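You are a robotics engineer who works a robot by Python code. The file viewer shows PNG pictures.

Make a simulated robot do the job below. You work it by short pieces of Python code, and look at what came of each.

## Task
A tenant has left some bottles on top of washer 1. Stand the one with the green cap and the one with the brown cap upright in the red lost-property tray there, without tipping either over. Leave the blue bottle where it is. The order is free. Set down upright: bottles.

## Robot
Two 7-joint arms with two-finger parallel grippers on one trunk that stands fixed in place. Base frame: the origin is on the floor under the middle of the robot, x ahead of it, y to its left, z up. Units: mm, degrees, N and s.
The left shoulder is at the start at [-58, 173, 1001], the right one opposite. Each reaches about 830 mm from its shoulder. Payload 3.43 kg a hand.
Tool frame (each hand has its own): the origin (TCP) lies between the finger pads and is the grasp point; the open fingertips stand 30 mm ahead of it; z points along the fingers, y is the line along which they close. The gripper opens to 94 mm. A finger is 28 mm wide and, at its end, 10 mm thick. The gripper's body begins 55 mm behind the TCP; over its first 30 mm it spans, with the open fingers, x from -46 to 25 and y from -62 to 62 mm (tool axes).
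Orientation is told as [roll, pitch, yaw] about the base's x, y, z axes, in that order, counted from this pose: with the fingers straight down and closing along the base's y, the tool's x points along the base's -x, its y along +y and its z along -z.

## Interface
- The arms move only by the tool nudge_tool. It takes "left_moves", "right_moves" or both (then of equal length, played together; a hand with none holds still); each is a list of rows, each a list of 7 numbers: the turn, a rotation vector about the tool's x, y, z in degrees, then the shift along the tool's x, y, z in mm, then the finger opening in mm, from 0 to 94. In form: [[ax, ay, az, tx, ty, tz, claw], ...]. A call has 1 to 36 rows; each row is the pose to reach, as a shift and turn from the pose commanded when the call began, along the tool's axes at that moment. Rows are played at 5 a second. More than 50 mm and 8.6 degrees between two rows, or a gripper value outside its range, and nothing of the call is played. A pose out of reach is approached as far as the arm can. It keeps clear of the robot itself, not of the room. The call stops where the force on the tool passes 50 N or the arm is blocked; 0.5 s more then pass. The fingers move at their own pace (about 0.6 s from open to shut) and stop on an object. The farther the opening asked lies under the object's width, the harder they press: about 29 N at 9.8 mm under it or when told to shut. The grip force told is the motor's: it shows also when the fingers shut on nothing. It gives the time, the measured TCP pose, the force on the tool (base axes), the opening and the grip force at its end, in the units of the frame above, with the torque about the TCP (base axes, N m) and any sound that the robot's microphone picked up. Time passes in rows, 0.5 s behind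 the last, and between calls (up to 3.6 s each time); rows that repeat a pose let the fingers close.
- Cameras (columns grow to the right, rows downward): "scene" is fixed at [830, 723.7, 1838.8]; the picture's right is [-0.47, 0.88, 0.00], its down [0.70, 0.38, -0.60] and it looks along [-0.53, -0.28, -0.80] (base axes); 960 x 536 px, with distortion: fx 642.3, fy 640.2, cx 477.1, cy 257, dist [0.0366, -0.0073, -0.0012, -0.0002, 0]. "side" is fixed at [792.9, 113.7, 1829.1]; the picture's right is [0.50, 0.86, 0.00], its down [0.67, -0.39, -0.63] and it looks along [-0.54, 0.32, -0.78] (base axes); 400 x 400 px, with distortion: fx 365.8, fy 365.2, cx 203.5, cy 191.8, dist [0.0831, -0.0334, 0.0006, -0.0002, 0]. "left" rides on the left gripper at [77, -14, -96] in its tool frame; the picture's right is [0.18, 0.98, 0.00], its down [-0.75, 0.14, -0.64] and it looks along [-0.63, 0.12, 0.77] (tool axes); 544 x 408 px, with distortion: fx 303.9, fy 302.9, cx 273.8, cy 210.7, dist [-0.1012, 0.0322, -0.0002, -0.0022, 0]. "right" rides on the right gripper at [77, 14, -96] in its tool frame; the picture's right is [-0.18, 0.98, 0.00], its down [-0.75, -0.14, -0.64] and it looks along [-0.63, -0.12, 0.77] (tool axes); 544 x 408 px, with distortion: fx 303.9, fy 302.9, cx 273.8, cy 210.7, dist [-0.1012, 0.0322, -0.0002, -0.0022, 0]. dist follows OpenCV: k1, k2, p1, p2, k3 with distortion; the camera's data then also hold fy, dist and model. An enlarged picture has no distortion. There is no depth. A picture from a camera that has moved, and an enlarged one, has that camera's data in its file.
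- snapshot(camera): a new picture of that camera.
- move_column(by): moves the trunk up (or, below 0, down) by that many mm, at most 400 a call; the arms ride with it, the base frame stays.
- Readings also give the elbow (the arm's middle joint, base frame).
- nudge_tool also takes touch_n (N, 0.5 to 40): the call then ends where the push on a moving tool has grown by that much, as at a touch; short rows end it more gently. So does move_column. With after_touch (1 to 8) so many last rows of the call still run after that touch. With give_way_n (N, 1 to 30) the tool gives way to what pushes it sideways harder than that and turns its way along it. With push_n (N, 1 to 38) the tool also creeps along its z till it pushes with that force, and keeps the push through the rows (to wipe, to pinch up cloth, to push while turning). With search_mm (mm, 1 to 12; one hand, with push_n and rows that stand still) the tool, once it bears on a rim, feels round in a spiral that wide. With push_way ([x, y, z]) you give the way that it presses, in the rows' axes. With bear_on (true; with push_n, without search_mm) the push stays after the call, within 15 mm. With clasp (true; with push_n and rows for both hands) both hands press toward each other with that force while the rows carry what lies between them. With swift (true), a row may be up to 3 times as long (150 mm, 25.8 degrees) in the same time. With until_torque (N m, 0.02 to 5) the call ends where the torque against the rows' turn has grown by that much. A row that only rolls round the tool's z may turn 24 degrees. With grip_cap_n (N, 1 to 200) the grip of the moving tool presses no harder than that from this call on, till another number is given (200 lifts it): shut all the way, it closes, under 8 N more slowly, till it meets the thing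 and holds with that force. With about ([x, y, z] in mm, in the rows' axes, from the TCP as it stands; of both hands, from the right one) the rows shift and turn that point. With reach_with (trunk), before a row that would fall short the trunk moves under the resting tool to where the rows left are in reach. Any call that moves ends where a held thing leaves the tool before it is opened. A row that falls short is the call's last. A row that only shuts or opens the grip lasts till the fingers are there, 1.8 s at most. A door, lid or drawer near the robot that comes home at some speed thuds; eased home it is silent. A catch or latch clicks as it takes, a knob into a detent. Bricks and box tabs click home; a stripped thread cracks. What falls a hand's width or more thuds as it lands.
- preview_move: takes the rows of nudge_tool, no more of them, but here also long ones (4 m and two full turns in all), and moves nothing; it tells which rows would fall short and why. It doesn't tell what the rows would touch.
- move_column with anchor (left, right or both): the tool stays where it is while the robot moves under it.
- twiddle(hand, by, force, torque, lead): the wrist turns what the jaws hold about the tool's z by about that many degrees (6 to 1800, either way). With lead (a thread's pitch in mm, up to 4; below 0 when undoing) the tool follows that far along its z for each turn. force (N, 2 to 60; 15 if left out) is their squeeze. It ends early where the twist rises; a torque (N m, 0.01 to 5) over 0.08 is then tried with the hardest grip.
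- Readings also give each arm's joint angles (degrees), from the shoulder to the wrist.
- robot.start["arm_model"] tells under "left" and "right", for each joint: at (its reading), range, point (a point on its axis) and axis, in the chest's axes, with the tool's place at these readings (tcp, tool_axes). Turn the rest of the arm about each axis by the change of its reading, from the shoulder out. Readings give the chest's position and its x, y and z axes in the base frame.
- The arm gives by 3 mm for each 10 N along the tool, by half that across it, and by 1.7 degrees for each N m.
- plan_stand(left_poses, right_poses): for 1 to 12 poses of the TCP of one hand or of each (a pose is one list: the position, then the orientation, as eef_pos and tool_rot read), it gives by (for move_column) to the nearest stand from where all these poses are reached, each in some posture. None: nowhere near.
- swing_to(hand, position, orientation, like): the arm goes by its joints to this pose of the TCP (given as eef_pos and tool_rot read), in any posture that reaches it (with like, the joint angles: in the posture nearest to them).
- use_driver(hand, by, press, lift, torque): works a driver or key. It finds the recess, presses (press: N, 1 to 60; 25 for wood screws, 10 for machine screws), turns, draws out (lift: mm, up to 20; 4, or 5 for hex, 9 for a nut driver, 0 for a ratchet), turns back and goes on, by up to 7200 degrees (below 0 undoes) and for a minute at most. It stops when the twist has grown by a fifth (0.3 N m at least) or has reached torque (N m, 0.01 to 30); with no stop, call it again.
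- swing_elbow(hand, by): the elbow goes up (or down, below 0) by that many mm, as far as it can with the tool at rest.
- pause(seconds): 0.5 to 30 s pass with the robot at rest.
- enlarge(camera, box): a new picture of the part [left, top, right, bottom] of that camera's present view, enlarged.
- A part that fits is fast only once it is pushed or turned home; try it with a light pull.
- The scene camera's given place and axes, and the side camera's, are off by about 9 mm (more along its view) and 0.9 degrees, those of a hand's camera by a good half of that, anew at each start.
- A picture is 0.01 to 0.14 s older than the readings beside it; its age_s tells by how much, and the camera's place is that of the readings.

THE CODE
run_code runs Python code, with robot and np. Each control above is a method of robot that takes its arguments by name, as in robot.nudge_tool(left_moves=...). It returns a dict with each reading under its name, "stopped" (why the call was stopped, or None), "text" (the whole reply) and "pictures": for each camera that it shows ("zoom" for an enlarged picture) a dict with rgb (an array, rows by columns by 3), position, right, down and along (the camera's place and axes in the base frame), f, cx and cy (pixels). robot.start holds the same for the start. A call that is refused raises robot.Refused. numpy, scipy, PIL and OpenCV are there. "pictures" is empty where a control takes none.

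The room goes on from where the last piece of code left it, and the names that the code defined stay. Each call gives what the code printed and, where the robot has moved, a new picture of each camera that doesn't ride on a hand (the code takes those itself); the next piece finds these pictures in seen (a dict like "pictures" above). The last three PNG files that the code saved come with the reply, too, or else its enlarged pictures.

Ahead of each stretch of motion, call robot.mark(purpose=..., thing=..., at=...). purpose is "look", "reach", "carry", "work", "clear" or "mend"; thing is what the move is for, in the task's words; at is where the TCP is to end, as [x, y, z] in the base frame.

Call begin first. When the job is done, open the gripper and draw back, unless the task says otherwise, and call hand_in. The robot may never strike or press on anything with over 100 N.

Request:
begin()

```text
The code runs in /workdir/runs/start0.
t: 0.0
left_eef_pos: [230.7, 280.7, 1253.0]
left_tool_rot: [-0.1, 0.0, 0.0]
left_ft_force: [0.3, 0.7, 0.2]
left_wrist_torque: [0.02, 0.01, 0.0]
left_finger_gap: 93.9
left_finger_force: 0.1
left_joint angles: [32.5, -11.3, 35.8, 69.2, -14.8, 111.8, -4.8]
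left_elbow: [-29.9, 247.6, 1317.4]
right_eef_pos: [295.4, 30.7, 1199.9]
right_tool_rot: [0.0, 0.0, -0.1]
right_ft_force: [-0.7, 0.1, 0.3]
right_wrist_torque: [-0.01, -0.01, -0.02]
right_finger_gap: 94.2
right_finger_force: 0.0
right_joint angles: [-56.9, 24.1, -11.7, 59.0, -15.7, 105.4, 41.2]
right_elbow: [81.3, -145.9, 1293.8]
trunk travel left (down, up): [-278.0, 57.0]
chest position: [-88.8, 0.1, 1004.9]
chest axes: [[0.9895, 0.0002, -0.1445], [-0.0002, 1.0, 0.0], [0.1445, 0.0, 0.9895]]
at 0 s; pictures: scene, side
```

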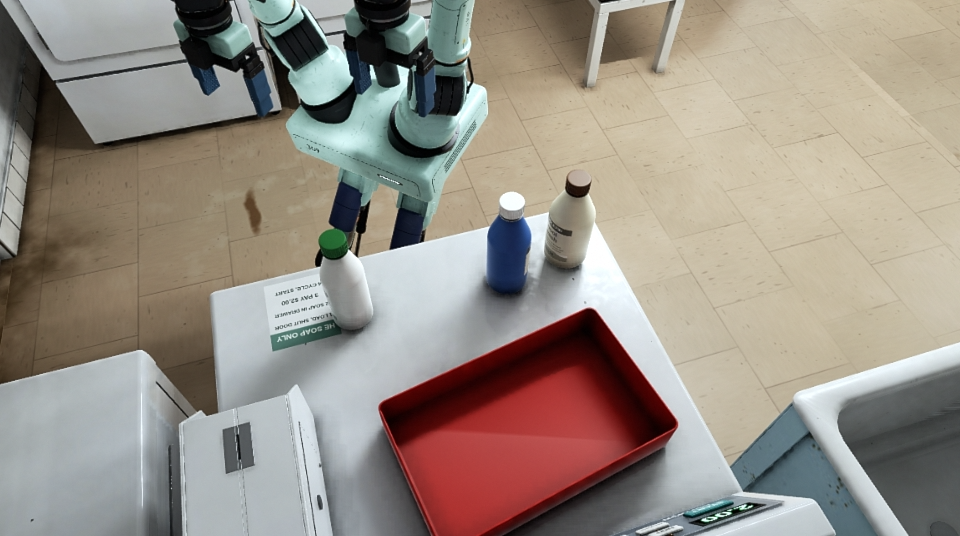

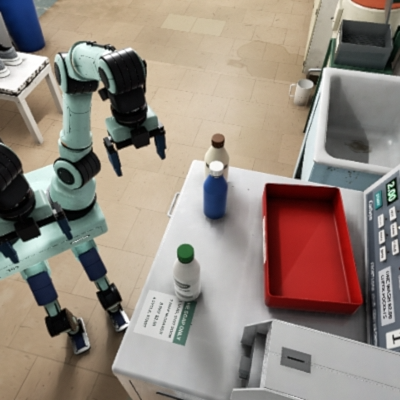

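```python
import numpy as np, cv2
from PIL import Image
print(robot.start.keys())
for k,v in robot.start['pictures'].items():
    print(k,{a:(b if a!='rgb' else b.shape) for a,b in v.items()})
print(robot.start['arm_model'])
z1=robot.enlarge(camera='scene',box=[460,150,640,310])
z2=robot.enlarge(camera='scene',box=[270,210,420,350])
z3=robot.enlarge(camera='side',box=[170,120,280,230])
for z in (z1,z2,z3):
    print({a:(b if a!='rgb' else b.shape) for a,b in z['pictures']['zoom'].items()})
```

```text
dict_keys(['stopped', 'text', 't', 'left_eef_pos', 'left_tool_rot', 'left_ft_force', 'left_wrist_torque', 'left_finger_gap', 'left_finger_force', 'left_joint angles', 'left_elbow', 'right_eef_pos', 'right_tool_rot', 'right_ft_force', 'right_wrist_torque', 'right_finger_gap', 'right_finger_force', 'right_joint angles', 'right_elbow', 'trunk travel left (down, up)', 'chest position', 'chest axes', 'pictures', 'arm_model'])
scene {'position': array([ 830. ,  723.7, 1838.8]), 'right': array([-0.4723,  0.8815,  0.    ]), 'down': array([ 0.7046,  0.3775, -0.6008]), 'along': array([-0.5296, -0.2837, -0.7994]), 'f': 642.3, 'cx': 477.1, 'cy': 257.0, 'fy': 640.2, 'dist': array([ 0.0366, -0.0073, -0.0012, -0.0002,  0.    ]), 'model': 'radial', 'age_s': 0.125, 'rgb': (536, 960, 3)}
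right {'position': array([ 220.4,   46.5, 1296.9]), 'right': array([ 1.84e-01,  9.83e-01, -2.00e-04]), 'down': array([ 0.7539, -0.1409,  0.6417]), 'along': array([ 0.6307, -0.1182, -0.7669]), 'f': 303.9, 'cx': 273.8, 'cy': 210.7, 'fy': 302.9, 'dist': array([-0.1012,  0.0322, -0.0002, -0.0022,  0.    ]), 'model': 'radial', 'age_s': 0.039, 'rgb': (408, 544, 3)}
left {'position': array([ 154.7,  265.5, 1348.9]), 'right': array([-0.1841,  0.9829, -0.0015]), 'down': array([0.7535, 0.1422, 0.6419]), 'along': array([ 0.631 ,  0.1169, -0.7669]), 'f': 303.9, 'cx': 273.8, 'cy': 210.7, 'fy': 302.9, 'dist': array([-0.1012,  0.0322, -0.0002, -0.0022,  0.    ]), 'model': 'radial', 'age_s': 0.045, 'rgb': (408, 544, 3)}
side {'position': array([ 792.9,  113.7, 1829.1]), 'right': array([0.5018, 0.865 , 0.    ]), 'down': array([ 0.6718, -0.3897, -0.6299]), 'along': array([-0.5449,  0.3161, -0.7766]), 'f': 365.8, 'cx': 203.5, 'cy': 191.8, 'fy': 365.2, 'dist': array([ 0.0831, -0.0334,  0.0006, -0.0002,  0.    ]), 'model': 'radial', 'age_s': 0.103, 'rgb': (400, 400, 3)}
{'left': {'at': [32.55, -11.32, 35.83, 69.19, -14.77, 111.76, -4.77], 'range': [[-129.0, 129.0], [-84.0, 118.0], [-147.0, 147.0], [2.0, 147.0], [-164.0, 164.0], [-115.0, 115.0], [-172.0, 172.0]], 'point': [[30.0, 119.2, -148.5], [30.0, 173.4, 0.0], [14.0, 196.4, 92.6], [11.6, 249.6, 314.8], [75.8, 264.9, 392.1], [250.2, 280.6, 493.4], [260.4, 280.6, 424.2]], 'axis': [[0.0, 0.3429, 0.9394], [-0.538, 0.7918, -0.2891], [0.1655, -0.237, -0.9573], [0.0477, 0.9715, -0.2323], [-0.862, -0.0774, -0.501], [-0.0825, 0.9965, -0.012], [-0.1449, 0.0, 0.9895]], 'slides': [False, False, False, False, False, False, False], 'tcp': [279.9, 280.6, 290.6], 'tool_axes': [[-0.9895, -0.0003, -0.1449], [-0.0003, 1.0, 0.0], [0.1449, 0.0, -0.9895]]}, 'right':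 {'at': [-56.89, 24.09, -11.68, 59.01, -15.72, 105.4, 41.25], 'range': [[-129.0, 129.0], [-84.0, 118.0], [-147.0, 147.0], [2.0, 147.0], [-164.0, 164.0], [-115.0, 115.0], [-172.0, 172.0]], 'point': [[30.0, -119.2, -148.5], [30.0, -173.4, 0.0], [51.6, -172.7, 94.3], [125.2, -144.7, 308.7], [184.6, -97.3, 376.2], [322.0, 31.3, 450.6], [332.1, 31.3, 381.4]], 'axis': [[0.0, 0.3429, -0.9394], [-0.8377, 0.5131, 0.1873], [0.223, 0.0082, 0.9748], [-0.7194, 0.6762, 0.1589], [0.6788, 0.6357, 0.3676], [-0.6525, 0.7518, -0.0953], [0.1446, 0.0001, -0.9895]], 'slides': [False, False, False, False, False, False, False], 'tcp': [351.7, 31.3, 247.8], 'tool_axes': [[-0.9895, -0.0001, -0.1446], [-0.0002, 1.0, 0.0], [0.1446, 0.0001, -0.9895]]}}
{'position': array([ 830. ,  723.7, 1838.8]), 'right': array([-0.4723,  0.8815,  0.    ]), 'down': array([ 0.7046,  0.3775, -0.6008]), 'along': array([-0.5296, -0.2837, -0.7994]), 'f': 2153.8, 'cx': 236.0, 'cy': 359.1, 'age_s': 0.125, 'rgb': (538, 960, 3)}
{'position': array([ 830. ,  723.7, 1838.8]), 'right': array([-0.4723,  0.8815,  0.    ]), 'down': array([ 0.7046,  0.3775, -0.6008]), 'along': array([-0.5296, -0.2837, -0.7994]), 'f': 2459.5, 'cx': 984.1, 'cy': 180.3, 'age_s': 0.125, 'rgb': (538, 960, 3)}
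{'position': array([ 792.9,  113.7, 1829.1]), 'right': array([0.5018, 0.865 , 0.    ]), 'down': array([ 0.6718, -0.3897, -0.6299]), 'along': array([-0.5449,  0.3161, -0.7766]), 'f': 1331.3, 'cx': 122.1, 'cy': 260.8, 'age_s': 0.103, 'rgb': (400, 400, 3)}
at 0 s; pictures: 002_zoom.png, 003_zoom.png, 004_zoom.png
```

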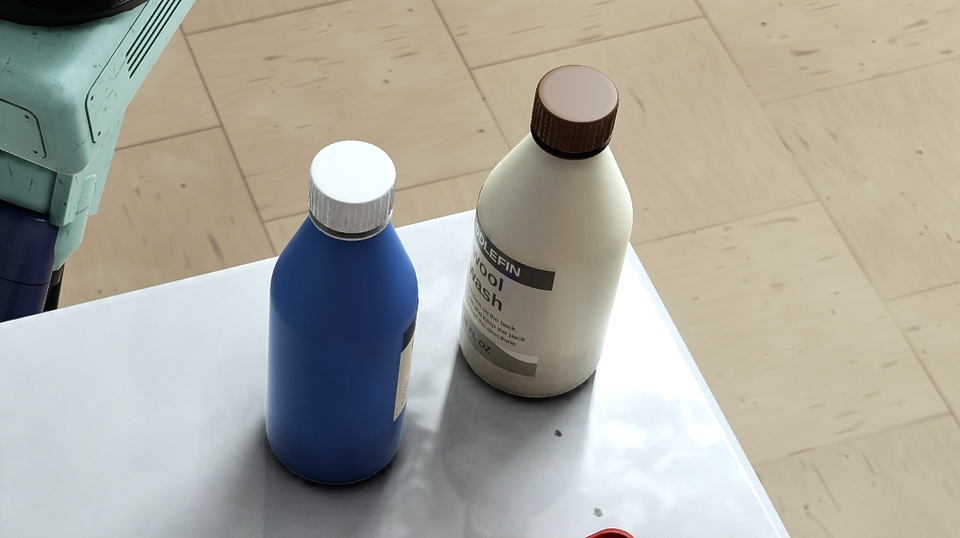

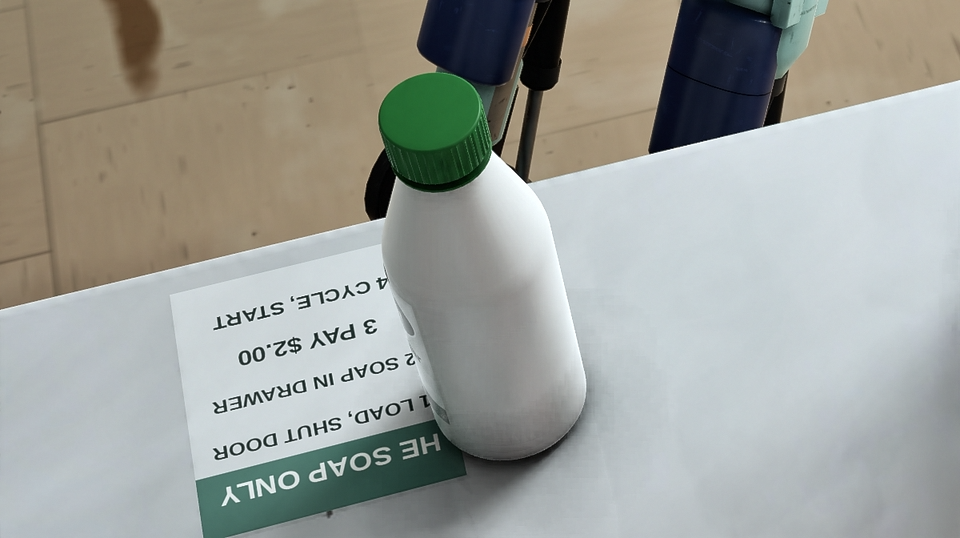

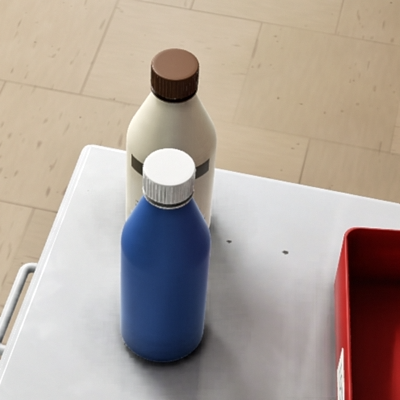

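```python
Z={}
Z['s_bb']=z1['pictures']['zoom'];Z['s_g']=z2['pictures']['zoom'];Z['d_bb']=z3['pictures']['zoom']
Z['d_g']=robot.enlarge(camera='side',box=[125,230,245,350])['pictures']['zoom']
Z['d_t']=robot.enlarge(camera='side',box=[235,170,385,320])['pictures']['zoom']
Z['s_t']=robot.enlarge(camera='scene',box=[360,290,700,536])['pictures']['zoom']
P0=robot.start['pictures']
def up(a,s): return cv2.resize(a,None,fx=s,fy=s,interpolation=cv2.INTER_CUBIC)
Image.fromarray(np.hstack([up(Z['d_g']['rgb'],2),up(Z['d_t']['rgb'],2)])).save('a.png')
Image.fromarray(Z['s_t']['rgb']).save('b.png')
Image.fromarray(np.hstack([up(P0['left']['rgb'],1.5),up(P0['right']['rgb'],1.5)])).save('c.png')
```

```text
at 0 s; pictures: a.png, b.png, c.png
```

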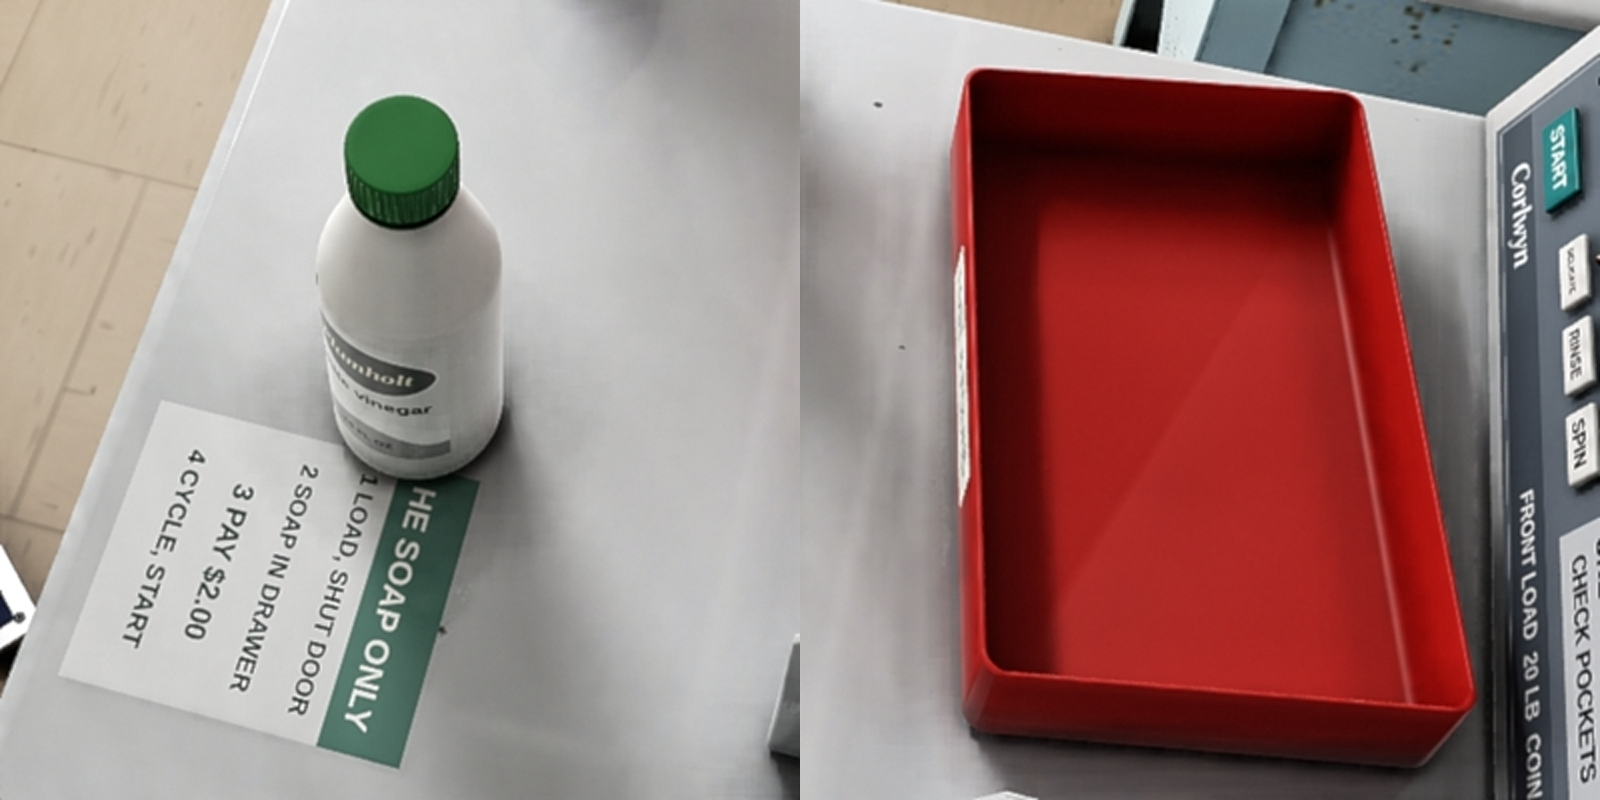

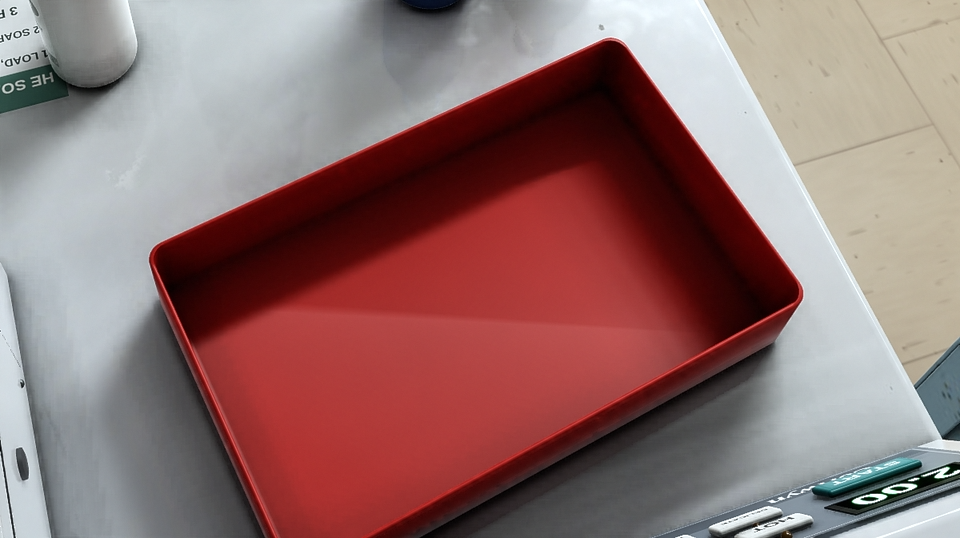

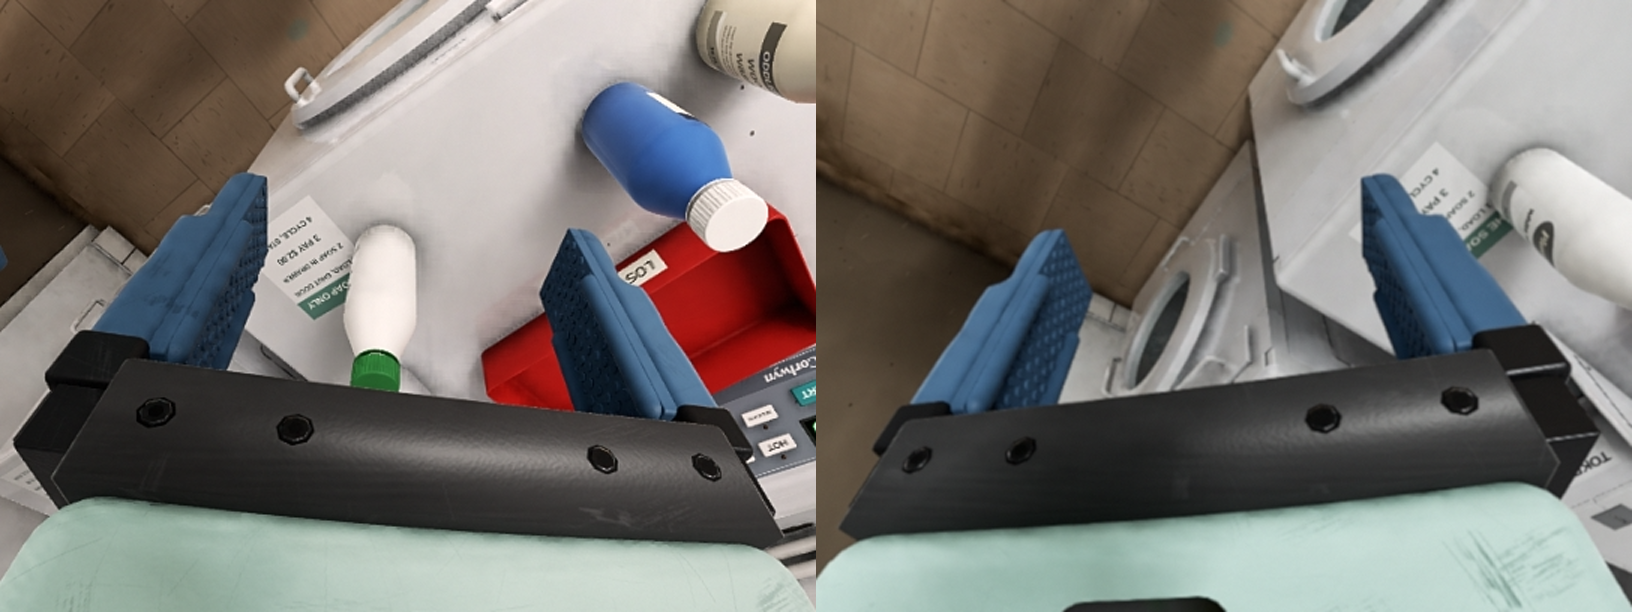

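```python
def ray(c,u,v):
    fy=c.get('fy',c['f'])
    if 'dist' in c:
        K=np.array([[c['f'],0,c['cx']],[0,fy,c['cy']],[0,0,1]])
        x,y=cv2.undistortPointsIter(np.array([[[u,v]]],float),K,np.array(c['dist']),None,None,(3,100,1e-9))[0,0]
    else: x,y=(u-c['cx'])/c['f'],(v-c['cy'])/fy
    d=x*np.array(c['right'])+y*np.array(c['down'])+np.array(c['along'])
    return np.array(c['position'],float),d/np.linalg.norm(d)
def proj(c,P):
    P=np.atleast_2d(P)-c['position']
    X=np.stack([P@c['right'],P@c['down'],P@c['along']],1)
    K=np.array([[c['f'],0,c['cx']],[0,c.get('fy',c['f']),c['cy']],[0,0,1]])
    return cv2.projectPoints(X,np.zeros(3),np.zeros(3),K,np.array(c.get('dist',np.zeros(5))))[0][:,0]
def tri(*rs):
    A=np.zeros((3,3));b=np.zeros(3)
    for o,d in rs:
        M=np.eye(3)-np.outer(d,d);A+=M;b+=M@o
    p=np.linalg.solve(A,b)
    return p.round(1),[round(float(np.linalg.norm(np.cross(p-o,d))),1) for o,d in rs]
def onz(c,u,v,z):
    o,d=ray(c,u,v);return (o+d*(z-o[2])/d[2]).round(1)
L=P0['left'];R=P0['right']
obs={
'green':[('s_g',429,111),('d_g',200.7,71.7)],
'brown':[('s_bb',578,93),('d_bb',175,64)],
'white':[('s_bb',353,170),('d_bb',169,166),('L',735/1.5,223/1.5)],
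'st1':[('s_g',170,294),('d_g',29,337.3),('R',(1437-816)/1.5,142/1.5)],
'st2':[('s_g',466,475),('d_g',239.3,240.3)],
'st3':[('d_g',80.7,200.3),('L',309/1.5,195/1.5)],
'st4':[('d_g',200,384),('L',313/1.5,320/1.5),('S',273,351)],
'sp1':[('s_bb',558,433),('d_bb',229,241),('L',742/1.5,88/1.5)],
'sp2':[('s_bb',598,512),('d_bb',285,252),('L',752/1.5,133/1.5)],
'sp3':[('s_g',329,514),('d_g',221,315)],
'tA':[('s_t',153,251),('d_t',(989-800)/2,668/2),('L',482/1.5,353/1.5)],
'tB':[('s_t',615,39),('d_t',(970-800)/2,72/2)],
'tC':[('s_t',802,296),('d_t',(1358-800)/2,95/2)],
}
C=dict(Z);C.update(L=L,R=R,S=P0['scene'],D=P0['side'])
for k,o in obs.items():
    print(k,tri(*[ray(C[c],u,v) for c,u,v in o]), tri(*[ray(C[c],u,v) for c,u,v in o[:2]]))
```

```text
green (array([ 430. ,  279.9, 1135.5]), [1.7, 1.7]) (array([ 430. ,  279.9, 1135.5]), [1.7, 1.7])
brown (array([ 147.2,  535.7, 1122.5]), [0.3, 0.3]) (array([ 147.2,  535.7, 1122.5]), [0.3, 0.3])
white (array([ 238.9,  470.1, 1125.1]), [3.7, 3.7, 2.7]) (array([ 246.5,  469.5, 1133.3]), [0.3, 0.3])
st1 (array([424.9, 141.7, 924. ]), [44.2, 32.2, 74.7]) (array([457.5, 117.7, 941.3]), [2.6, 2.6])
st2 (array([468.8, 283.9, 936.1]), [2.9, 2.9]) (array([468.8, 283.9, 936.1]), [2.9, 2.9])
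st3 (array([369. , 197.8, 919.1]), [2.4, 2.4]) (array([369. , 197.8, 919.1]), [2.4, 2.4])
st4 (array([540.4, 208.1, 922.1]), [2.6, 6.5, 8.6]) (array([538. , 211.8, 917.9]), [1.0, 1.0])
sp1 (array([187.6, 571.5, 927.2]), [2.9, 2.2, 2.2]) (array([193.2, 570.3, 933.6]), [0.8, 0.8])
sp2 (array([221.3, 608.1, 924.8]), [3.0, 2.4, 2.3]) (array([227. , 606.6, 931.8]), [0.8, 0.8])
sp3 (array([511.2, 244.7, 936.5]), [2.9, 2.9]) (array([511.2, 244.7, 936.5]), [2.9, 2.9])
tA (array([544.2, 428.5, 949. ]), [17.6, 18.4, 13.4]) (array([562.5, 428.5, 999. ]), [1.8, 1.8])
tB (array([275.8, 627.4, 998.3]), [0.8, 0.8]) (array([275.8, 627.4, 998.3]), [0.8, 0.8])
tC (array([396.4, 802.1, 997.8]), [1.3, 1.3]) (array([396.4, 802.1, 997.8]), [1.3, 1.3])
at 0 s; pictures: none, as the robot has not moved
```

```python
Z['l_g']=robot.enlarge(camera='left',box=[160,110,330,270])['pictures']['zoom']
Z['l_b']=robot.enlarge(camera='left',box=[370,0,544,180])['pictures']['zoom']
Z['r_g']=robot.enlarge(camera='right',box=[340,70,544,230])['pictures']['zoom']
Z['s_f']=robot.enlarge(camera='scene',box=[170,10,450,140])['pictures']['zoom']
Z['d_fl']=robot.enlarge(camera='side',box=[90,100,180,190])['pictures']['zoom']
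Z['d_fr']=robot.enlarge(camera='side',box=[0,185,90,275])['pictures']['zoom']
Image.fromarray(np.vstack([np.hstack([up(Z['l_g']['rgb'],1.5),up(Z['l_b']['rgb'],1.5)]),np.hstack([up(Z['r_g']['rgb'],1.5),0*up(Z['l_b']['rgb'],1.5)])])).save('a.png')
Image.fromarray(up(Z['s_f']['rgb'],1.5)).save('b.png')
Image.fromarray(np.hstack([up(Z['d_fl']['rgb'],2),up(Z['d_fr']['rgb'],2)])).save('c.png')
for k in Z: print(k,{a:(b if a!='rgb' else b.shape) for a,b in Z[k].items()})
```

```text
s_bb {'position': array([ 830. ,  723.7, 1838.8]), 'right': array([-0.4723,  0.8815,  0.    ]), 'down': array([ 0.7046,  0.3775, -0.6008]), 'along': array([-0.5296, -0.2837, -0.7994]), 'f': 2153.8, 'cx': 236.0, 'cy': 359.1, 'age_s': 0.125, 'rgb': (538, 960, 3)}
s_g {'position': array([ 830. ,  723.7, 1838.8]), 'right': array([-0.4723,  0.8815,  0.    ]), 'down': array([ 0.7046,  0.3775, -0.6008]), 'along': array([-0.5296, -0.2837, -0.7994]), 'f': 2459.5, 'cx': 984.1, 'cy': 180.3, 'age_s': 0.125, 'rgb': (538, 960, 3)}
d_bb {'position': array([ 792.9,  113.7, 1829.1]), 'right': array([0.5018, 0.865 , 0.    ]), 'down': array([ 0.6718, -0.3897, -0.6299]), 'along': array([-0.5449,  0.3161, -0.7766]), 'f': 1331.3, 'cx': 122.1, 'cy': 260.8, 'age_s': 0.103, 'rgb': (400, 400, 3)}
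d_g {'position': array([ 792.9,  113.7, 1829.1]), 'right': array([0.5018, 0.865 , 0.    ]), 'down': array([ 0.6718, -0.3897, -0.6299]), 'along': array([-0.5449,  0.3161, -0.7766]), 'f': 1224.0, 'cx': 261.3, 'cy': -125.0, 'age_s': 0.103, 'rgb': (400, 400, 3)}
d_t {'position': array([ 792.9,  113.7, 1829.1]), 'right': array([0.5018, 0.865 , 0.    ]), 'down': array([ 0.6718, -0.3897, -0.6299]), 'along': array([-0.5449,  0.3161, -0.7766]), 'f': 982.8, 'cx': -81.5, 'cy': 58.5, 'age_s': 0.103, 'rgb': (400, 400, 3)}
s_t {'position': array([ 830. ,  723.7, 1838.8]), 'right': array([-0.4723,  0.8815,  0.    ]), 'down': array([ 0.7046,  0.3775, -0.6008]), 'along': array([-0.5296, -0.2837, -0.7994]), 'f': 1407.4, 'cx': 364.8, 'cy': -72.7, 'age_s': 0.125, 'rgb': (538, 960, 3)}
l_g {'position': array([ 154.7,  265.5, 1348.9]), 'right': array([-0.1841,  0.9829, -0.0015]), 'down': array([0.7535, 0.1422, 0.6419]), 'along': array([ 0.631 ,  0.1169, -0.7669]), 'f': 759.6, 'cx': 345.7, 'cy': 258.3, 'age_s': 0.045, 'rgb': (410, 544, 3)}
l_b {'position': array([ 154.7,  265.5, 1348.9]), 'right': array([-0.1841,  0.9829, -0.0015]), 'down': array([0.7535, 0.1422, 0.6419]), 'along': array([ 0.631 ,  0.1169, -0.7669]), 'f': 624.4, 'cx': -86.8, 'cy': 473.5, 'age_s': 0.045, 'rgb': (410, 544, 3)}
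r_g {'position': array([ 220.4,   46.5, 1296.9]), 'right': array([ 1.84e-01,  9.83e-01, -2.00e-04]), 'down': array([ 0.7539, -0.1409,  0.6417]), 'along': array([ 0.6307, -0.1182, -0.7669]), 'f': 715.1, 'cx': -152.7, 'cy': 360.5, 'age_s': 0.039, 'rgb': (410, 544, 3)}
s_f {'position': array([ 830. ,  723.7, 1838.8]), 'right': array([-0.4723,  0.8815,  0.    ]), 'down': array([ 0.7046,  0.3775, -0.6008]), 'along': array([-0.5296, -0.2837, -0.7994]), 'f': 2224.4, 'cx': 1053.2, 'cy': 896.0, 'age_s': 0.125, 'rgb': (538, 960, 3)}
d_fl {'position': array([ 792.9,  113.7, 1829.1]), 'right': array([0.5018, 0.865 , 0.    ]), 'down': array([ 0.6718, -0.3897, -0.6299]), 'along': array([-0.5449,  0.3161, -0.7766]), 'f': 1630.8, 'cx': 503.1, 'cy': 408.0, 'age_s': 0.103, 'rgb': (400, 400, 3)}
d_fr {'position': array([ 792.9,  113.7, 1829.1]), 'right': array([0.5018, 0.865 , 0.    ]), 'down': array([ 0.6718, -0.3897, -0.6299]), 'along': array([-0.5449,  0.3161, -0.7766]), 'f': 1642.9, 'cx': 899.1, 'cy': 30.2, 'age_s': 0.103, 'rgb': (400, 400, 3)}
at 0 s; pictures: a.png, b.png, c.png
```

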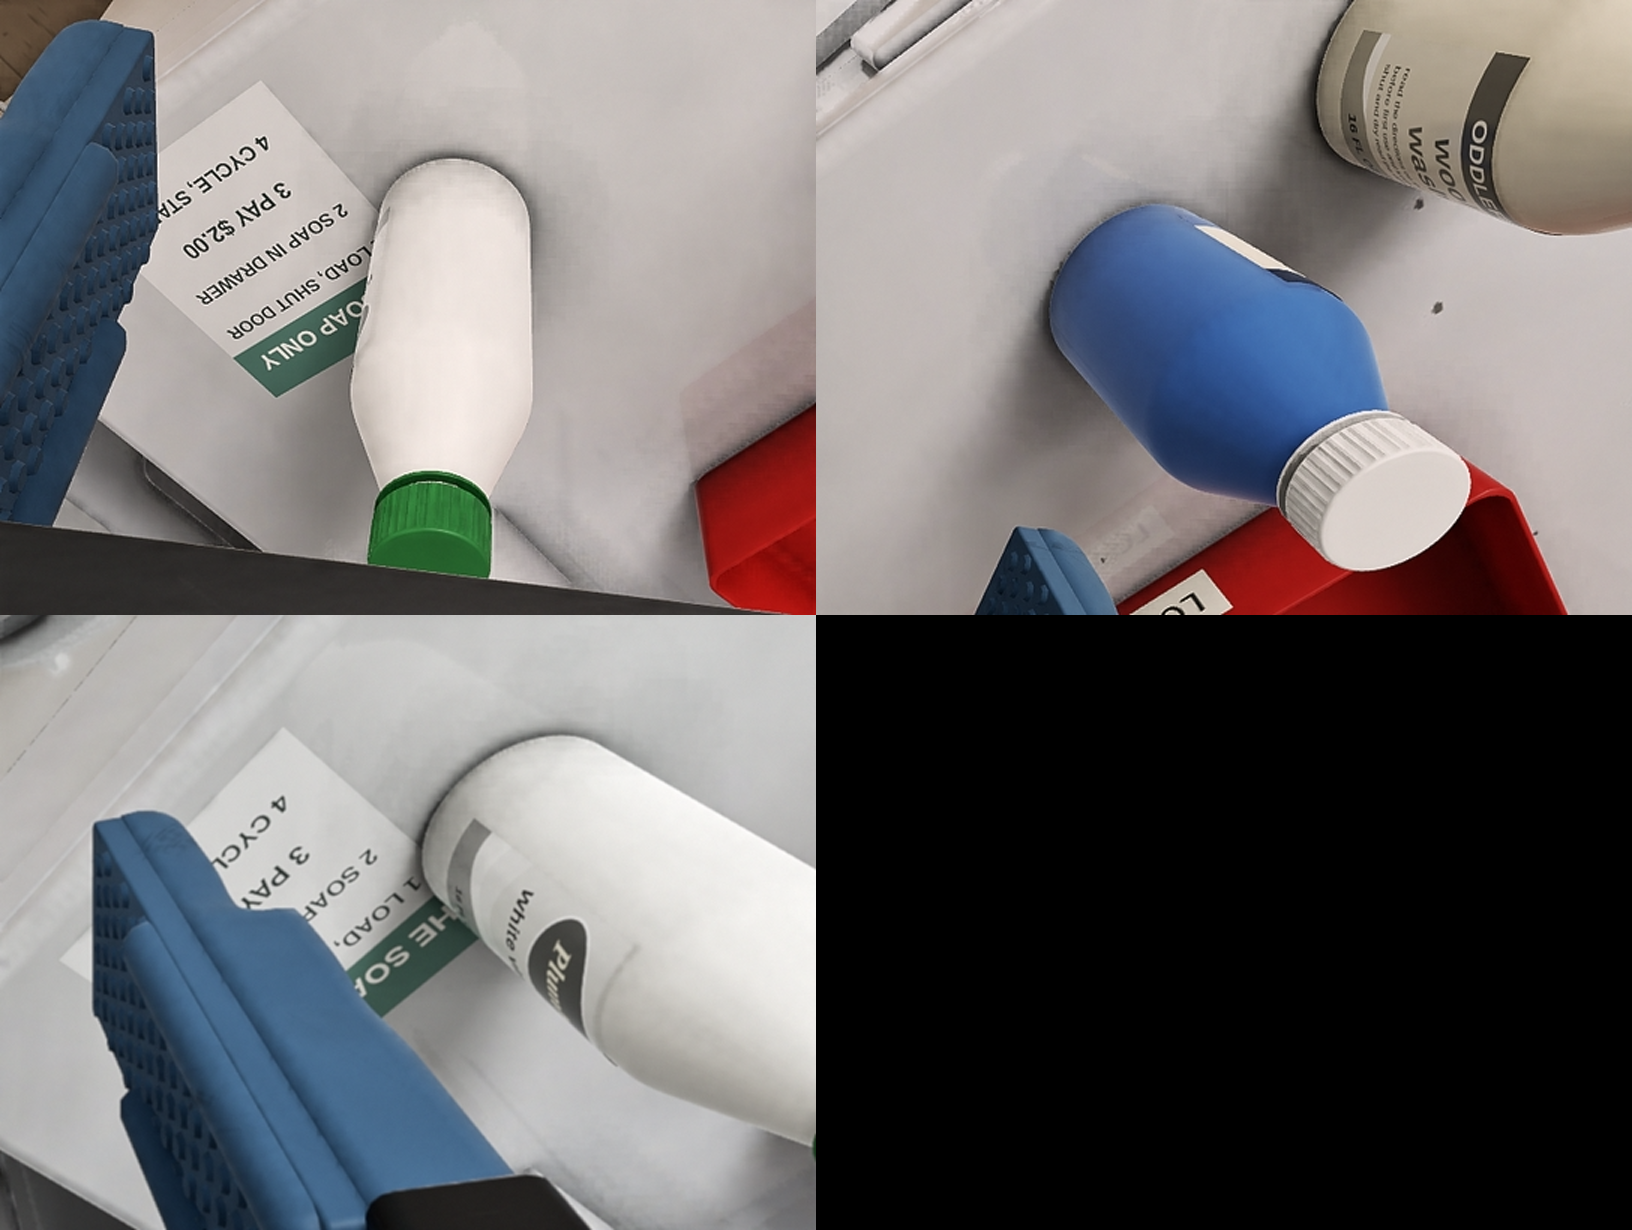

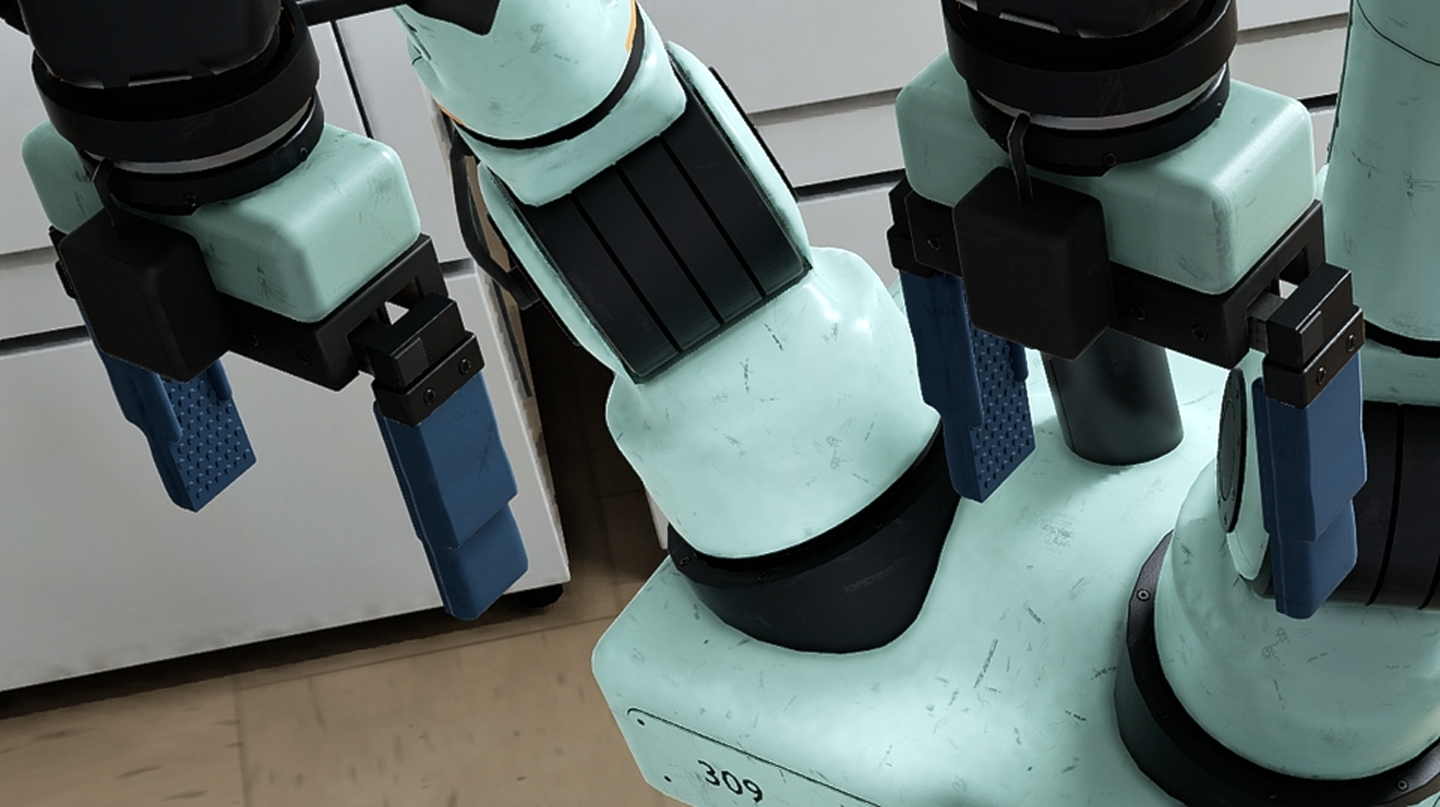

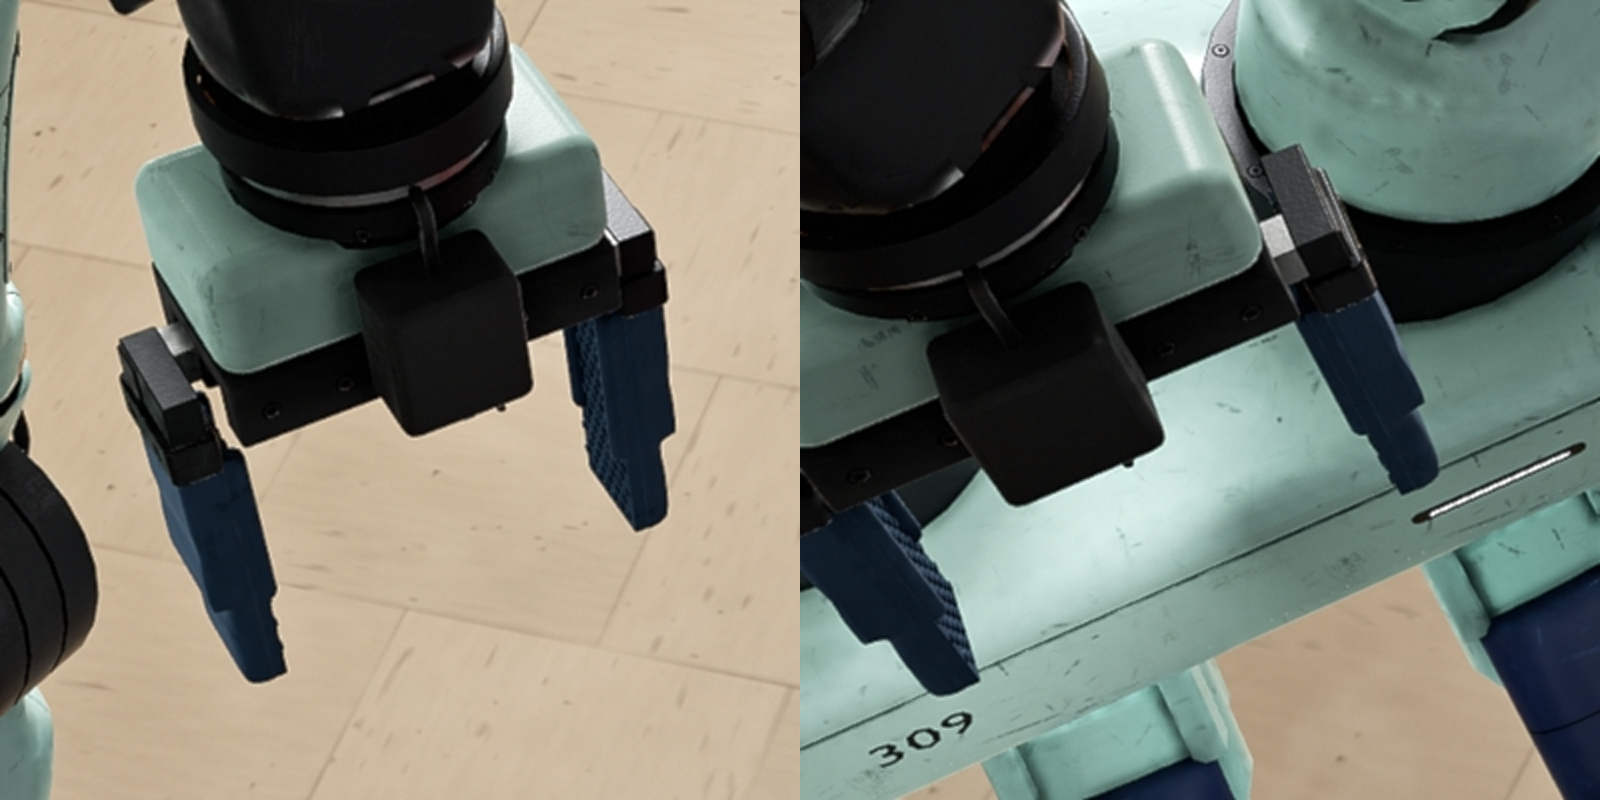

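```python
from scipy.optimize import least_squares
from scipy.spatial.transform import Rotation as Ro
C=dict(Z);C.update(L=L,R=R,S=P0['scene'],D=P0['side'])
R0=np.diag([-1.,1,-1])
def Rt(rpy): return Ro.from_euler('xyz',rpy,degrees=True).as_matrix()@R0
def camid(k): return k[0].lower()
def corr(c,p):
    B=np.stack([c['right'],c['down'],c['along']],1)
    B2=B@Ro.from_rotvec(np.radians(p[:3])).as_matrix()
    d=dict(c);d.update(position=c['position']+B@p[3:],right=B2[:,0],down=B2[:,1],along=B2[:,2]);return d
obs={
'green':[('s_g',429,111),('d_g',200.7,71.7)],
'brown':[('s_bb',578,93),('d_bb',175,64)],
'white':[('s_bb',353,170),('d_bb',169,166),('l_b',(1396-816)/1.5,510/1.5)],
'st1':[('s_g',170,294),('d_g',29,337.3),('r_g',61/1.5,(960-615)/1.5)],
'st2':[('s_g',466,475),('d_g',239.3,240.3)],
'st3':[('d_g',80.7,200.3),('l_g',261/1.5,80/1.5),('r_g',284/1.5,(728-615)/1.5)],
'st4':[('d_g',200,384),('l_g',276/1.5,397/1.5),('S',273,351)],
'st5':[('d_g',158.5,372.5),('l_g',233/1.5,357/1.5),('s_g',195,480)],
'sp1':[('s_bb',558,433),('d_bb',229,241),('l_b',(1419-816)/1.5,204/1.5)],
'sp2':[('s_bb',598,512),('d_bb',285,252),('l_b',(1438-816)/1.5,308/1.5)],
'sp3':[('s_g',329,514),('d_g',221,315)],
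'tA':[('s_t',153,251),('d_t',(989-800)/2,668/2)],
'tB':[('s_t',615,39),('d_t',(970-800)/2,72/2)],
'tC':[('s_t',802,296),('d_t',(1358-800)/2,95/2)],
}
st=robot.start
fing=[ # cam,u,v,hand,sx(base x sign),sy
('s_f',194/1.5,512/1.5,'right',1,-1),('s_f',256/1.5,461/1.5,'right',-1,-1),
('s_f',981/1.5,502/1.5,'left',1,-1),('s_f',1035/1.5,448/1.5,'left',-1,-1),
('d_fl',287/2,672/2,'left',1,-1),('d_fl',637/2,531/2,'left',1,1),('d_fl',589/2,466/2,'left',-1,1),
('d_fr',179/2,681/2,'right',1,-1),('d_fr',602/2,494/2,'right',1,1),
('l_g',153/1.5,30/1.5,'left',-1,-1),('l_g',158/1.5,230/1.5,'left',1,-1),('l_b',199/1.5,527/1.5,'left',-1,1),('L',541/1.5,290/1.5,'left',1,1),
('r_g',94/1.5,208/1.5,'right',-1,1),('r_g',94/1.5,397/1.5,'right',1,1),('R',244/1.5,229/1.5,'right',-1,-1),('R',276/1.5,290/1.5,'right',1,-1)]
cams='sdlr'
def solve(obs,verbose=True):
    names=list(obs)
    x0=np.concatenate([np.zeros(24),[930,13,30]]+[tri(*[ray(C[c],u,v) for c,u,v in obs[n]])[0] for n in names])
    def res(x,pr=False):
        r=[];cp={k:x[6*i:6*i+6] for i,k in enumerate(cams)}
        for k in cams:
            s=1 if k in 'sd' else .55
            r+=list(cp[k]/(s*np.array([.55,.55,.55,5,5,8])))
        zt,w,tz=x[24:27];r+=[(w-13.5)/1,(tz-30)/.7]
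        for i,n in enumerate(names):
            P=x[27+3*i:30+3*i]
            if n[:2] in('st','sp'): r.append((P[2]-zt)/.4)
            for c,u,v in obs[n]:
                cc=corr(C[c],cp[camid(c)]);e=proj(cc,P)[0]-[u,v]
                sg=(1.2 if len(c)>1 else .7)*(3 if n[0]=='t' else 1)
                r+=list(e/sg)
                if pr: print(n,c,e.round(1))
        for c,u,v,h,sx,sy in fing:
            P=np.array(st[h+'_eef_pos'])+Rt(st[h+'_tool_rot'])@[-sx*w,sy*47,tz]
            e=proj(corr(C[c],cp[camid(c)]),P)[0]-[u,v];r+=list(e/(2 if camid(c) in 'sd' else 4))
            if pr: print('f',c,e.round(1))
        return np.array(r)
    s=least_squares(res,x0,loss='soft_l1',f_scale=2);x=s.x
    if verbose: res(x,True)
    cov=np.linalg.inv(s.jac.T@s.jac);sd=np.sqrt(np.diag(cov))
    CP={k:x[6*i:6*i+6] for i,k in enumerate(cams)}
    for k in CP: print(k,CP[k].round(2))
    print('zt,w,tz',x[24:27].round(1),sd[24:27].round(1))
    PT={n:x[27+3*i:30+3*i] for i,n in enumerate(names)}
    for i,n in enumerate(names): print(n,PT[n].round(1),sd[27+3*i:30+3*i].round(1))
    return CP,PT,x[24]
CP,PT,ZT=solve(obs)
```

```text
green s_g [-0.   0.1]
green d_g [-0.1 -0.2]
brown s_bb [-0.1  0.1]
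brown d_bb [-0.1 -0.2]
white s_bb [-0.4  0.2]
white d_bb [ 0.1 -0.1]
white l_b [ 0.2 -0.1]
st1 s_g [0.1 0.6]
st1 d_g [ 0.  -0.3]
st1 r_g [-0.6 -0.3]
st2 s_g [ 0.  -0.5]
st2 d_g [0.6 0.5]
st3 d_g [0.  0.2]
st3 l_g [-0.7  0.3]
st3 r_g [ 0.5 -0.3]
st4 d_g [-0.5 -0.4]
st4 l_g [ 0.3 -0.2]
st4 S [-0.3  0.5]
st5 d_g [-0.4  0.2]
st5 l_g [-0.3  0.1]
st5 s_g [0.4 0.3]
sp1 s_bb [-0.1 -0.2]
sp1 d_bb [-0.1  0.2]
sp1 l_b [0.3 0.3]
sp2 s_bb [-0.2 -0.1]
sp2 d_bb [ 0.2 -0.1]
sp2 l_b [0.2 0.1]
sp3 s_g [-0.2 -0.2]
sp3 d_g [ 0.4 -0.2]
tA s_t [-0.5  0.8]
tA d_t [-0.6 -1.2]
tB s_t [ 0. -0.]
tB d_t [0. 0.]
tC s_t [ 0.1 -0.1]
tC d_t [0.1 0.2]
f s_f [ 0.6 -0.3]
f s_f [ 0.  -0.6]
f s_f [ 0.7 -0.1]
f s_f [ 0.7 -1.1]
f d_fl [ 2.7 -1.4]
f d_fl [-0.9  0.6]
f d_fl [-0.1  0.3]
f d_fr [ 1.2 -0.4]
f d_fr [-3.   2.2]
f l_g [1.6 1.1]
f l_g [ 0.9 -1.2]
f l_b [-2.8 -1.5]
f L [-2.9  2.4]
f r_g [0.4 1.9]
f r_g [-0.7 -0.2]
f R [1.9 0.2]
f R [0.7 4.1]
s [-0.4   0.43  0.2   3.43  1.23  8.28]
d [-0.05  0.35 -0.08 -0.13  1.79  1.36]
l [-0.23  0.05  0.16 -0.45  2.71 -0.96]
r [ 0.38  0.08 -0.09  1.79  2.14 -0.03]
zt,w,tz [919.3  13.7  30.1] [1.5 0.3 0.7]
green [ 424.6  286.9 1119.9] [1.  0.8 1.6]
brown [ 142.1  546.3 1109.6] [1.9 1.3 1.9]
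white [ 242.   479.2 1120.4] [0.9 1.  1.1]
st1 [451.2 122.6 919.4] [1.  0.9 1.5]
st2 [465.2 291.7 919.3] [1.1 0.9 1.6]
st3 [374.1 199.9 919.2] [0.9 0.8 1.5]
st4 [542.6 214.5 919.3] [1.2 1.  1.6]
st5 [521.  192.4 919.3] [1.  0.9 1.5]
sp1 [189.3 581.6 919.2] [1.5 1.6 1.6]
sp2 [224.6 617.9 919.2] [1.5 1.7 1.6]
sp3 [507.7 251.8 919.2] [1.1 0.9 1.6]
tA [560.9 436.8 986.9] [2.8 2.3 6. ]
tB [273.9 638.2 987.1] [5.1 2.7 7.3]
tC [397.8 811.7 991.2] [4.3 3.2 7.4]
at 0 s; pictures: none, as the robot has not moved
```

```python
CC={k:corr(C[k],CP[camid(k)]) for k in C}
def sil(c,u,v,xy):
    o,d=ray(CC[c] if isinstance(c,str) else c,u,v);t=np.dot(np.array(xy)-o[:2],d[:2])/np.dot(d[:2],d[:2]);p=o+t*d
    return round(float(np.linalg.norm(p[:2]-xy)),1),round(float(p[2]),1)
g=PT['green'][:2];b=PT['brown'][:2];w=PT['white'][:2]
print('green',[sil('s_g',u,v,g) for u,v in [(379,120),(480,100),(492,145),(548,215),(566,300),(585,385),(383,255),(420,390)]])
print('brown',[sil('s_bb',u,v,b) for u,v in [(537,88),(619,97),(531,125),(633,210),(617,280),(598,360),(477,200),(460,330)]])
print('blue',[sil('s_bb',u,v,w) for u,v in [(310,170),(396,172),(417,285),(402,440),(271,280),(266,420)]])
for n,(c,u,v) in dict(A=('d_t',93,335),B=('d_t',84,34),C=('d_t',281,46),D=('d_t',338,353)).items(): print('tray',n,onz(CC[c],u,v,989))
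print('tray bottom',onz(CC['d_t'],84,365,920),onz(CC['d_t'],312,384,920))
print('washer corners',onz(CC['S'],211,294,920),onz(CC['D'],113,369,920),onz(CC['D'],193,161,920),onz(CC['S'],742,491,920))
print('console foot',onz(CC['d_t'],342,60,920),onz(CC['d_t'],347,380,920))
Z['d_c']=robot.enlarge(camera='side',box=[220,220,400,400])['pictures']['zoom']
Z['s_c']=robot.enlarge(camera='scene',box=[100,340,400,536])['pictures']['zoom']
Z['s_p']=robot.enlarge(camera='scene',box=[600,400,860,536])['pictures']['zoom']
Image.fromarray(up(Z['d_c']['rgb'],2)).save('a.png');Image.fromarray(Z['s_c']['rgb']).save('b.png');Image.fromarray(Z['s_p']['rgb']).save('c.png')
```

```text
green [(18.0, 1122.9), (18.8, 1119.1), (19.0, 1091.7), (33.2, 1041.4), (32.4, 981.2), (31.9, 914.7), (31.9, 1045.0), (35.2, 947.7)]
brown [(18.7, 1108.9), (18.7, 1112.0), (18.7, 1084.0), (36.4, 1039.0), (36.6, 984.9), (36.5, 917.2), (38.7, 1026.6), (37.8, 921.2)]
blue [(18.7, 1119.2), (19.1, 1121.7), (33.8, 1045.4), (35.2, 917.9), (34.5, 1041.6), (35.1, 926.9)]
tray A [562.7 434.1 989. ]
tray B [272.1 637.9 989. ]
tray C [395.9 817.3 989. ]
tray D [685.1 611.8 989. ]
tray bottom [563.5 435.2 920. ] [685.9 609.5 920. ]
washer corners [504.  55. 920.] [503.9  52.1 920. ] [ 26.5 525.2 920. ] [411.7 925.2 920. ]
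console foot [415.7 923.  920. ] [699.6 640.8 920. ]
at 0 s; pictures: a.png, b.png, c.png
```

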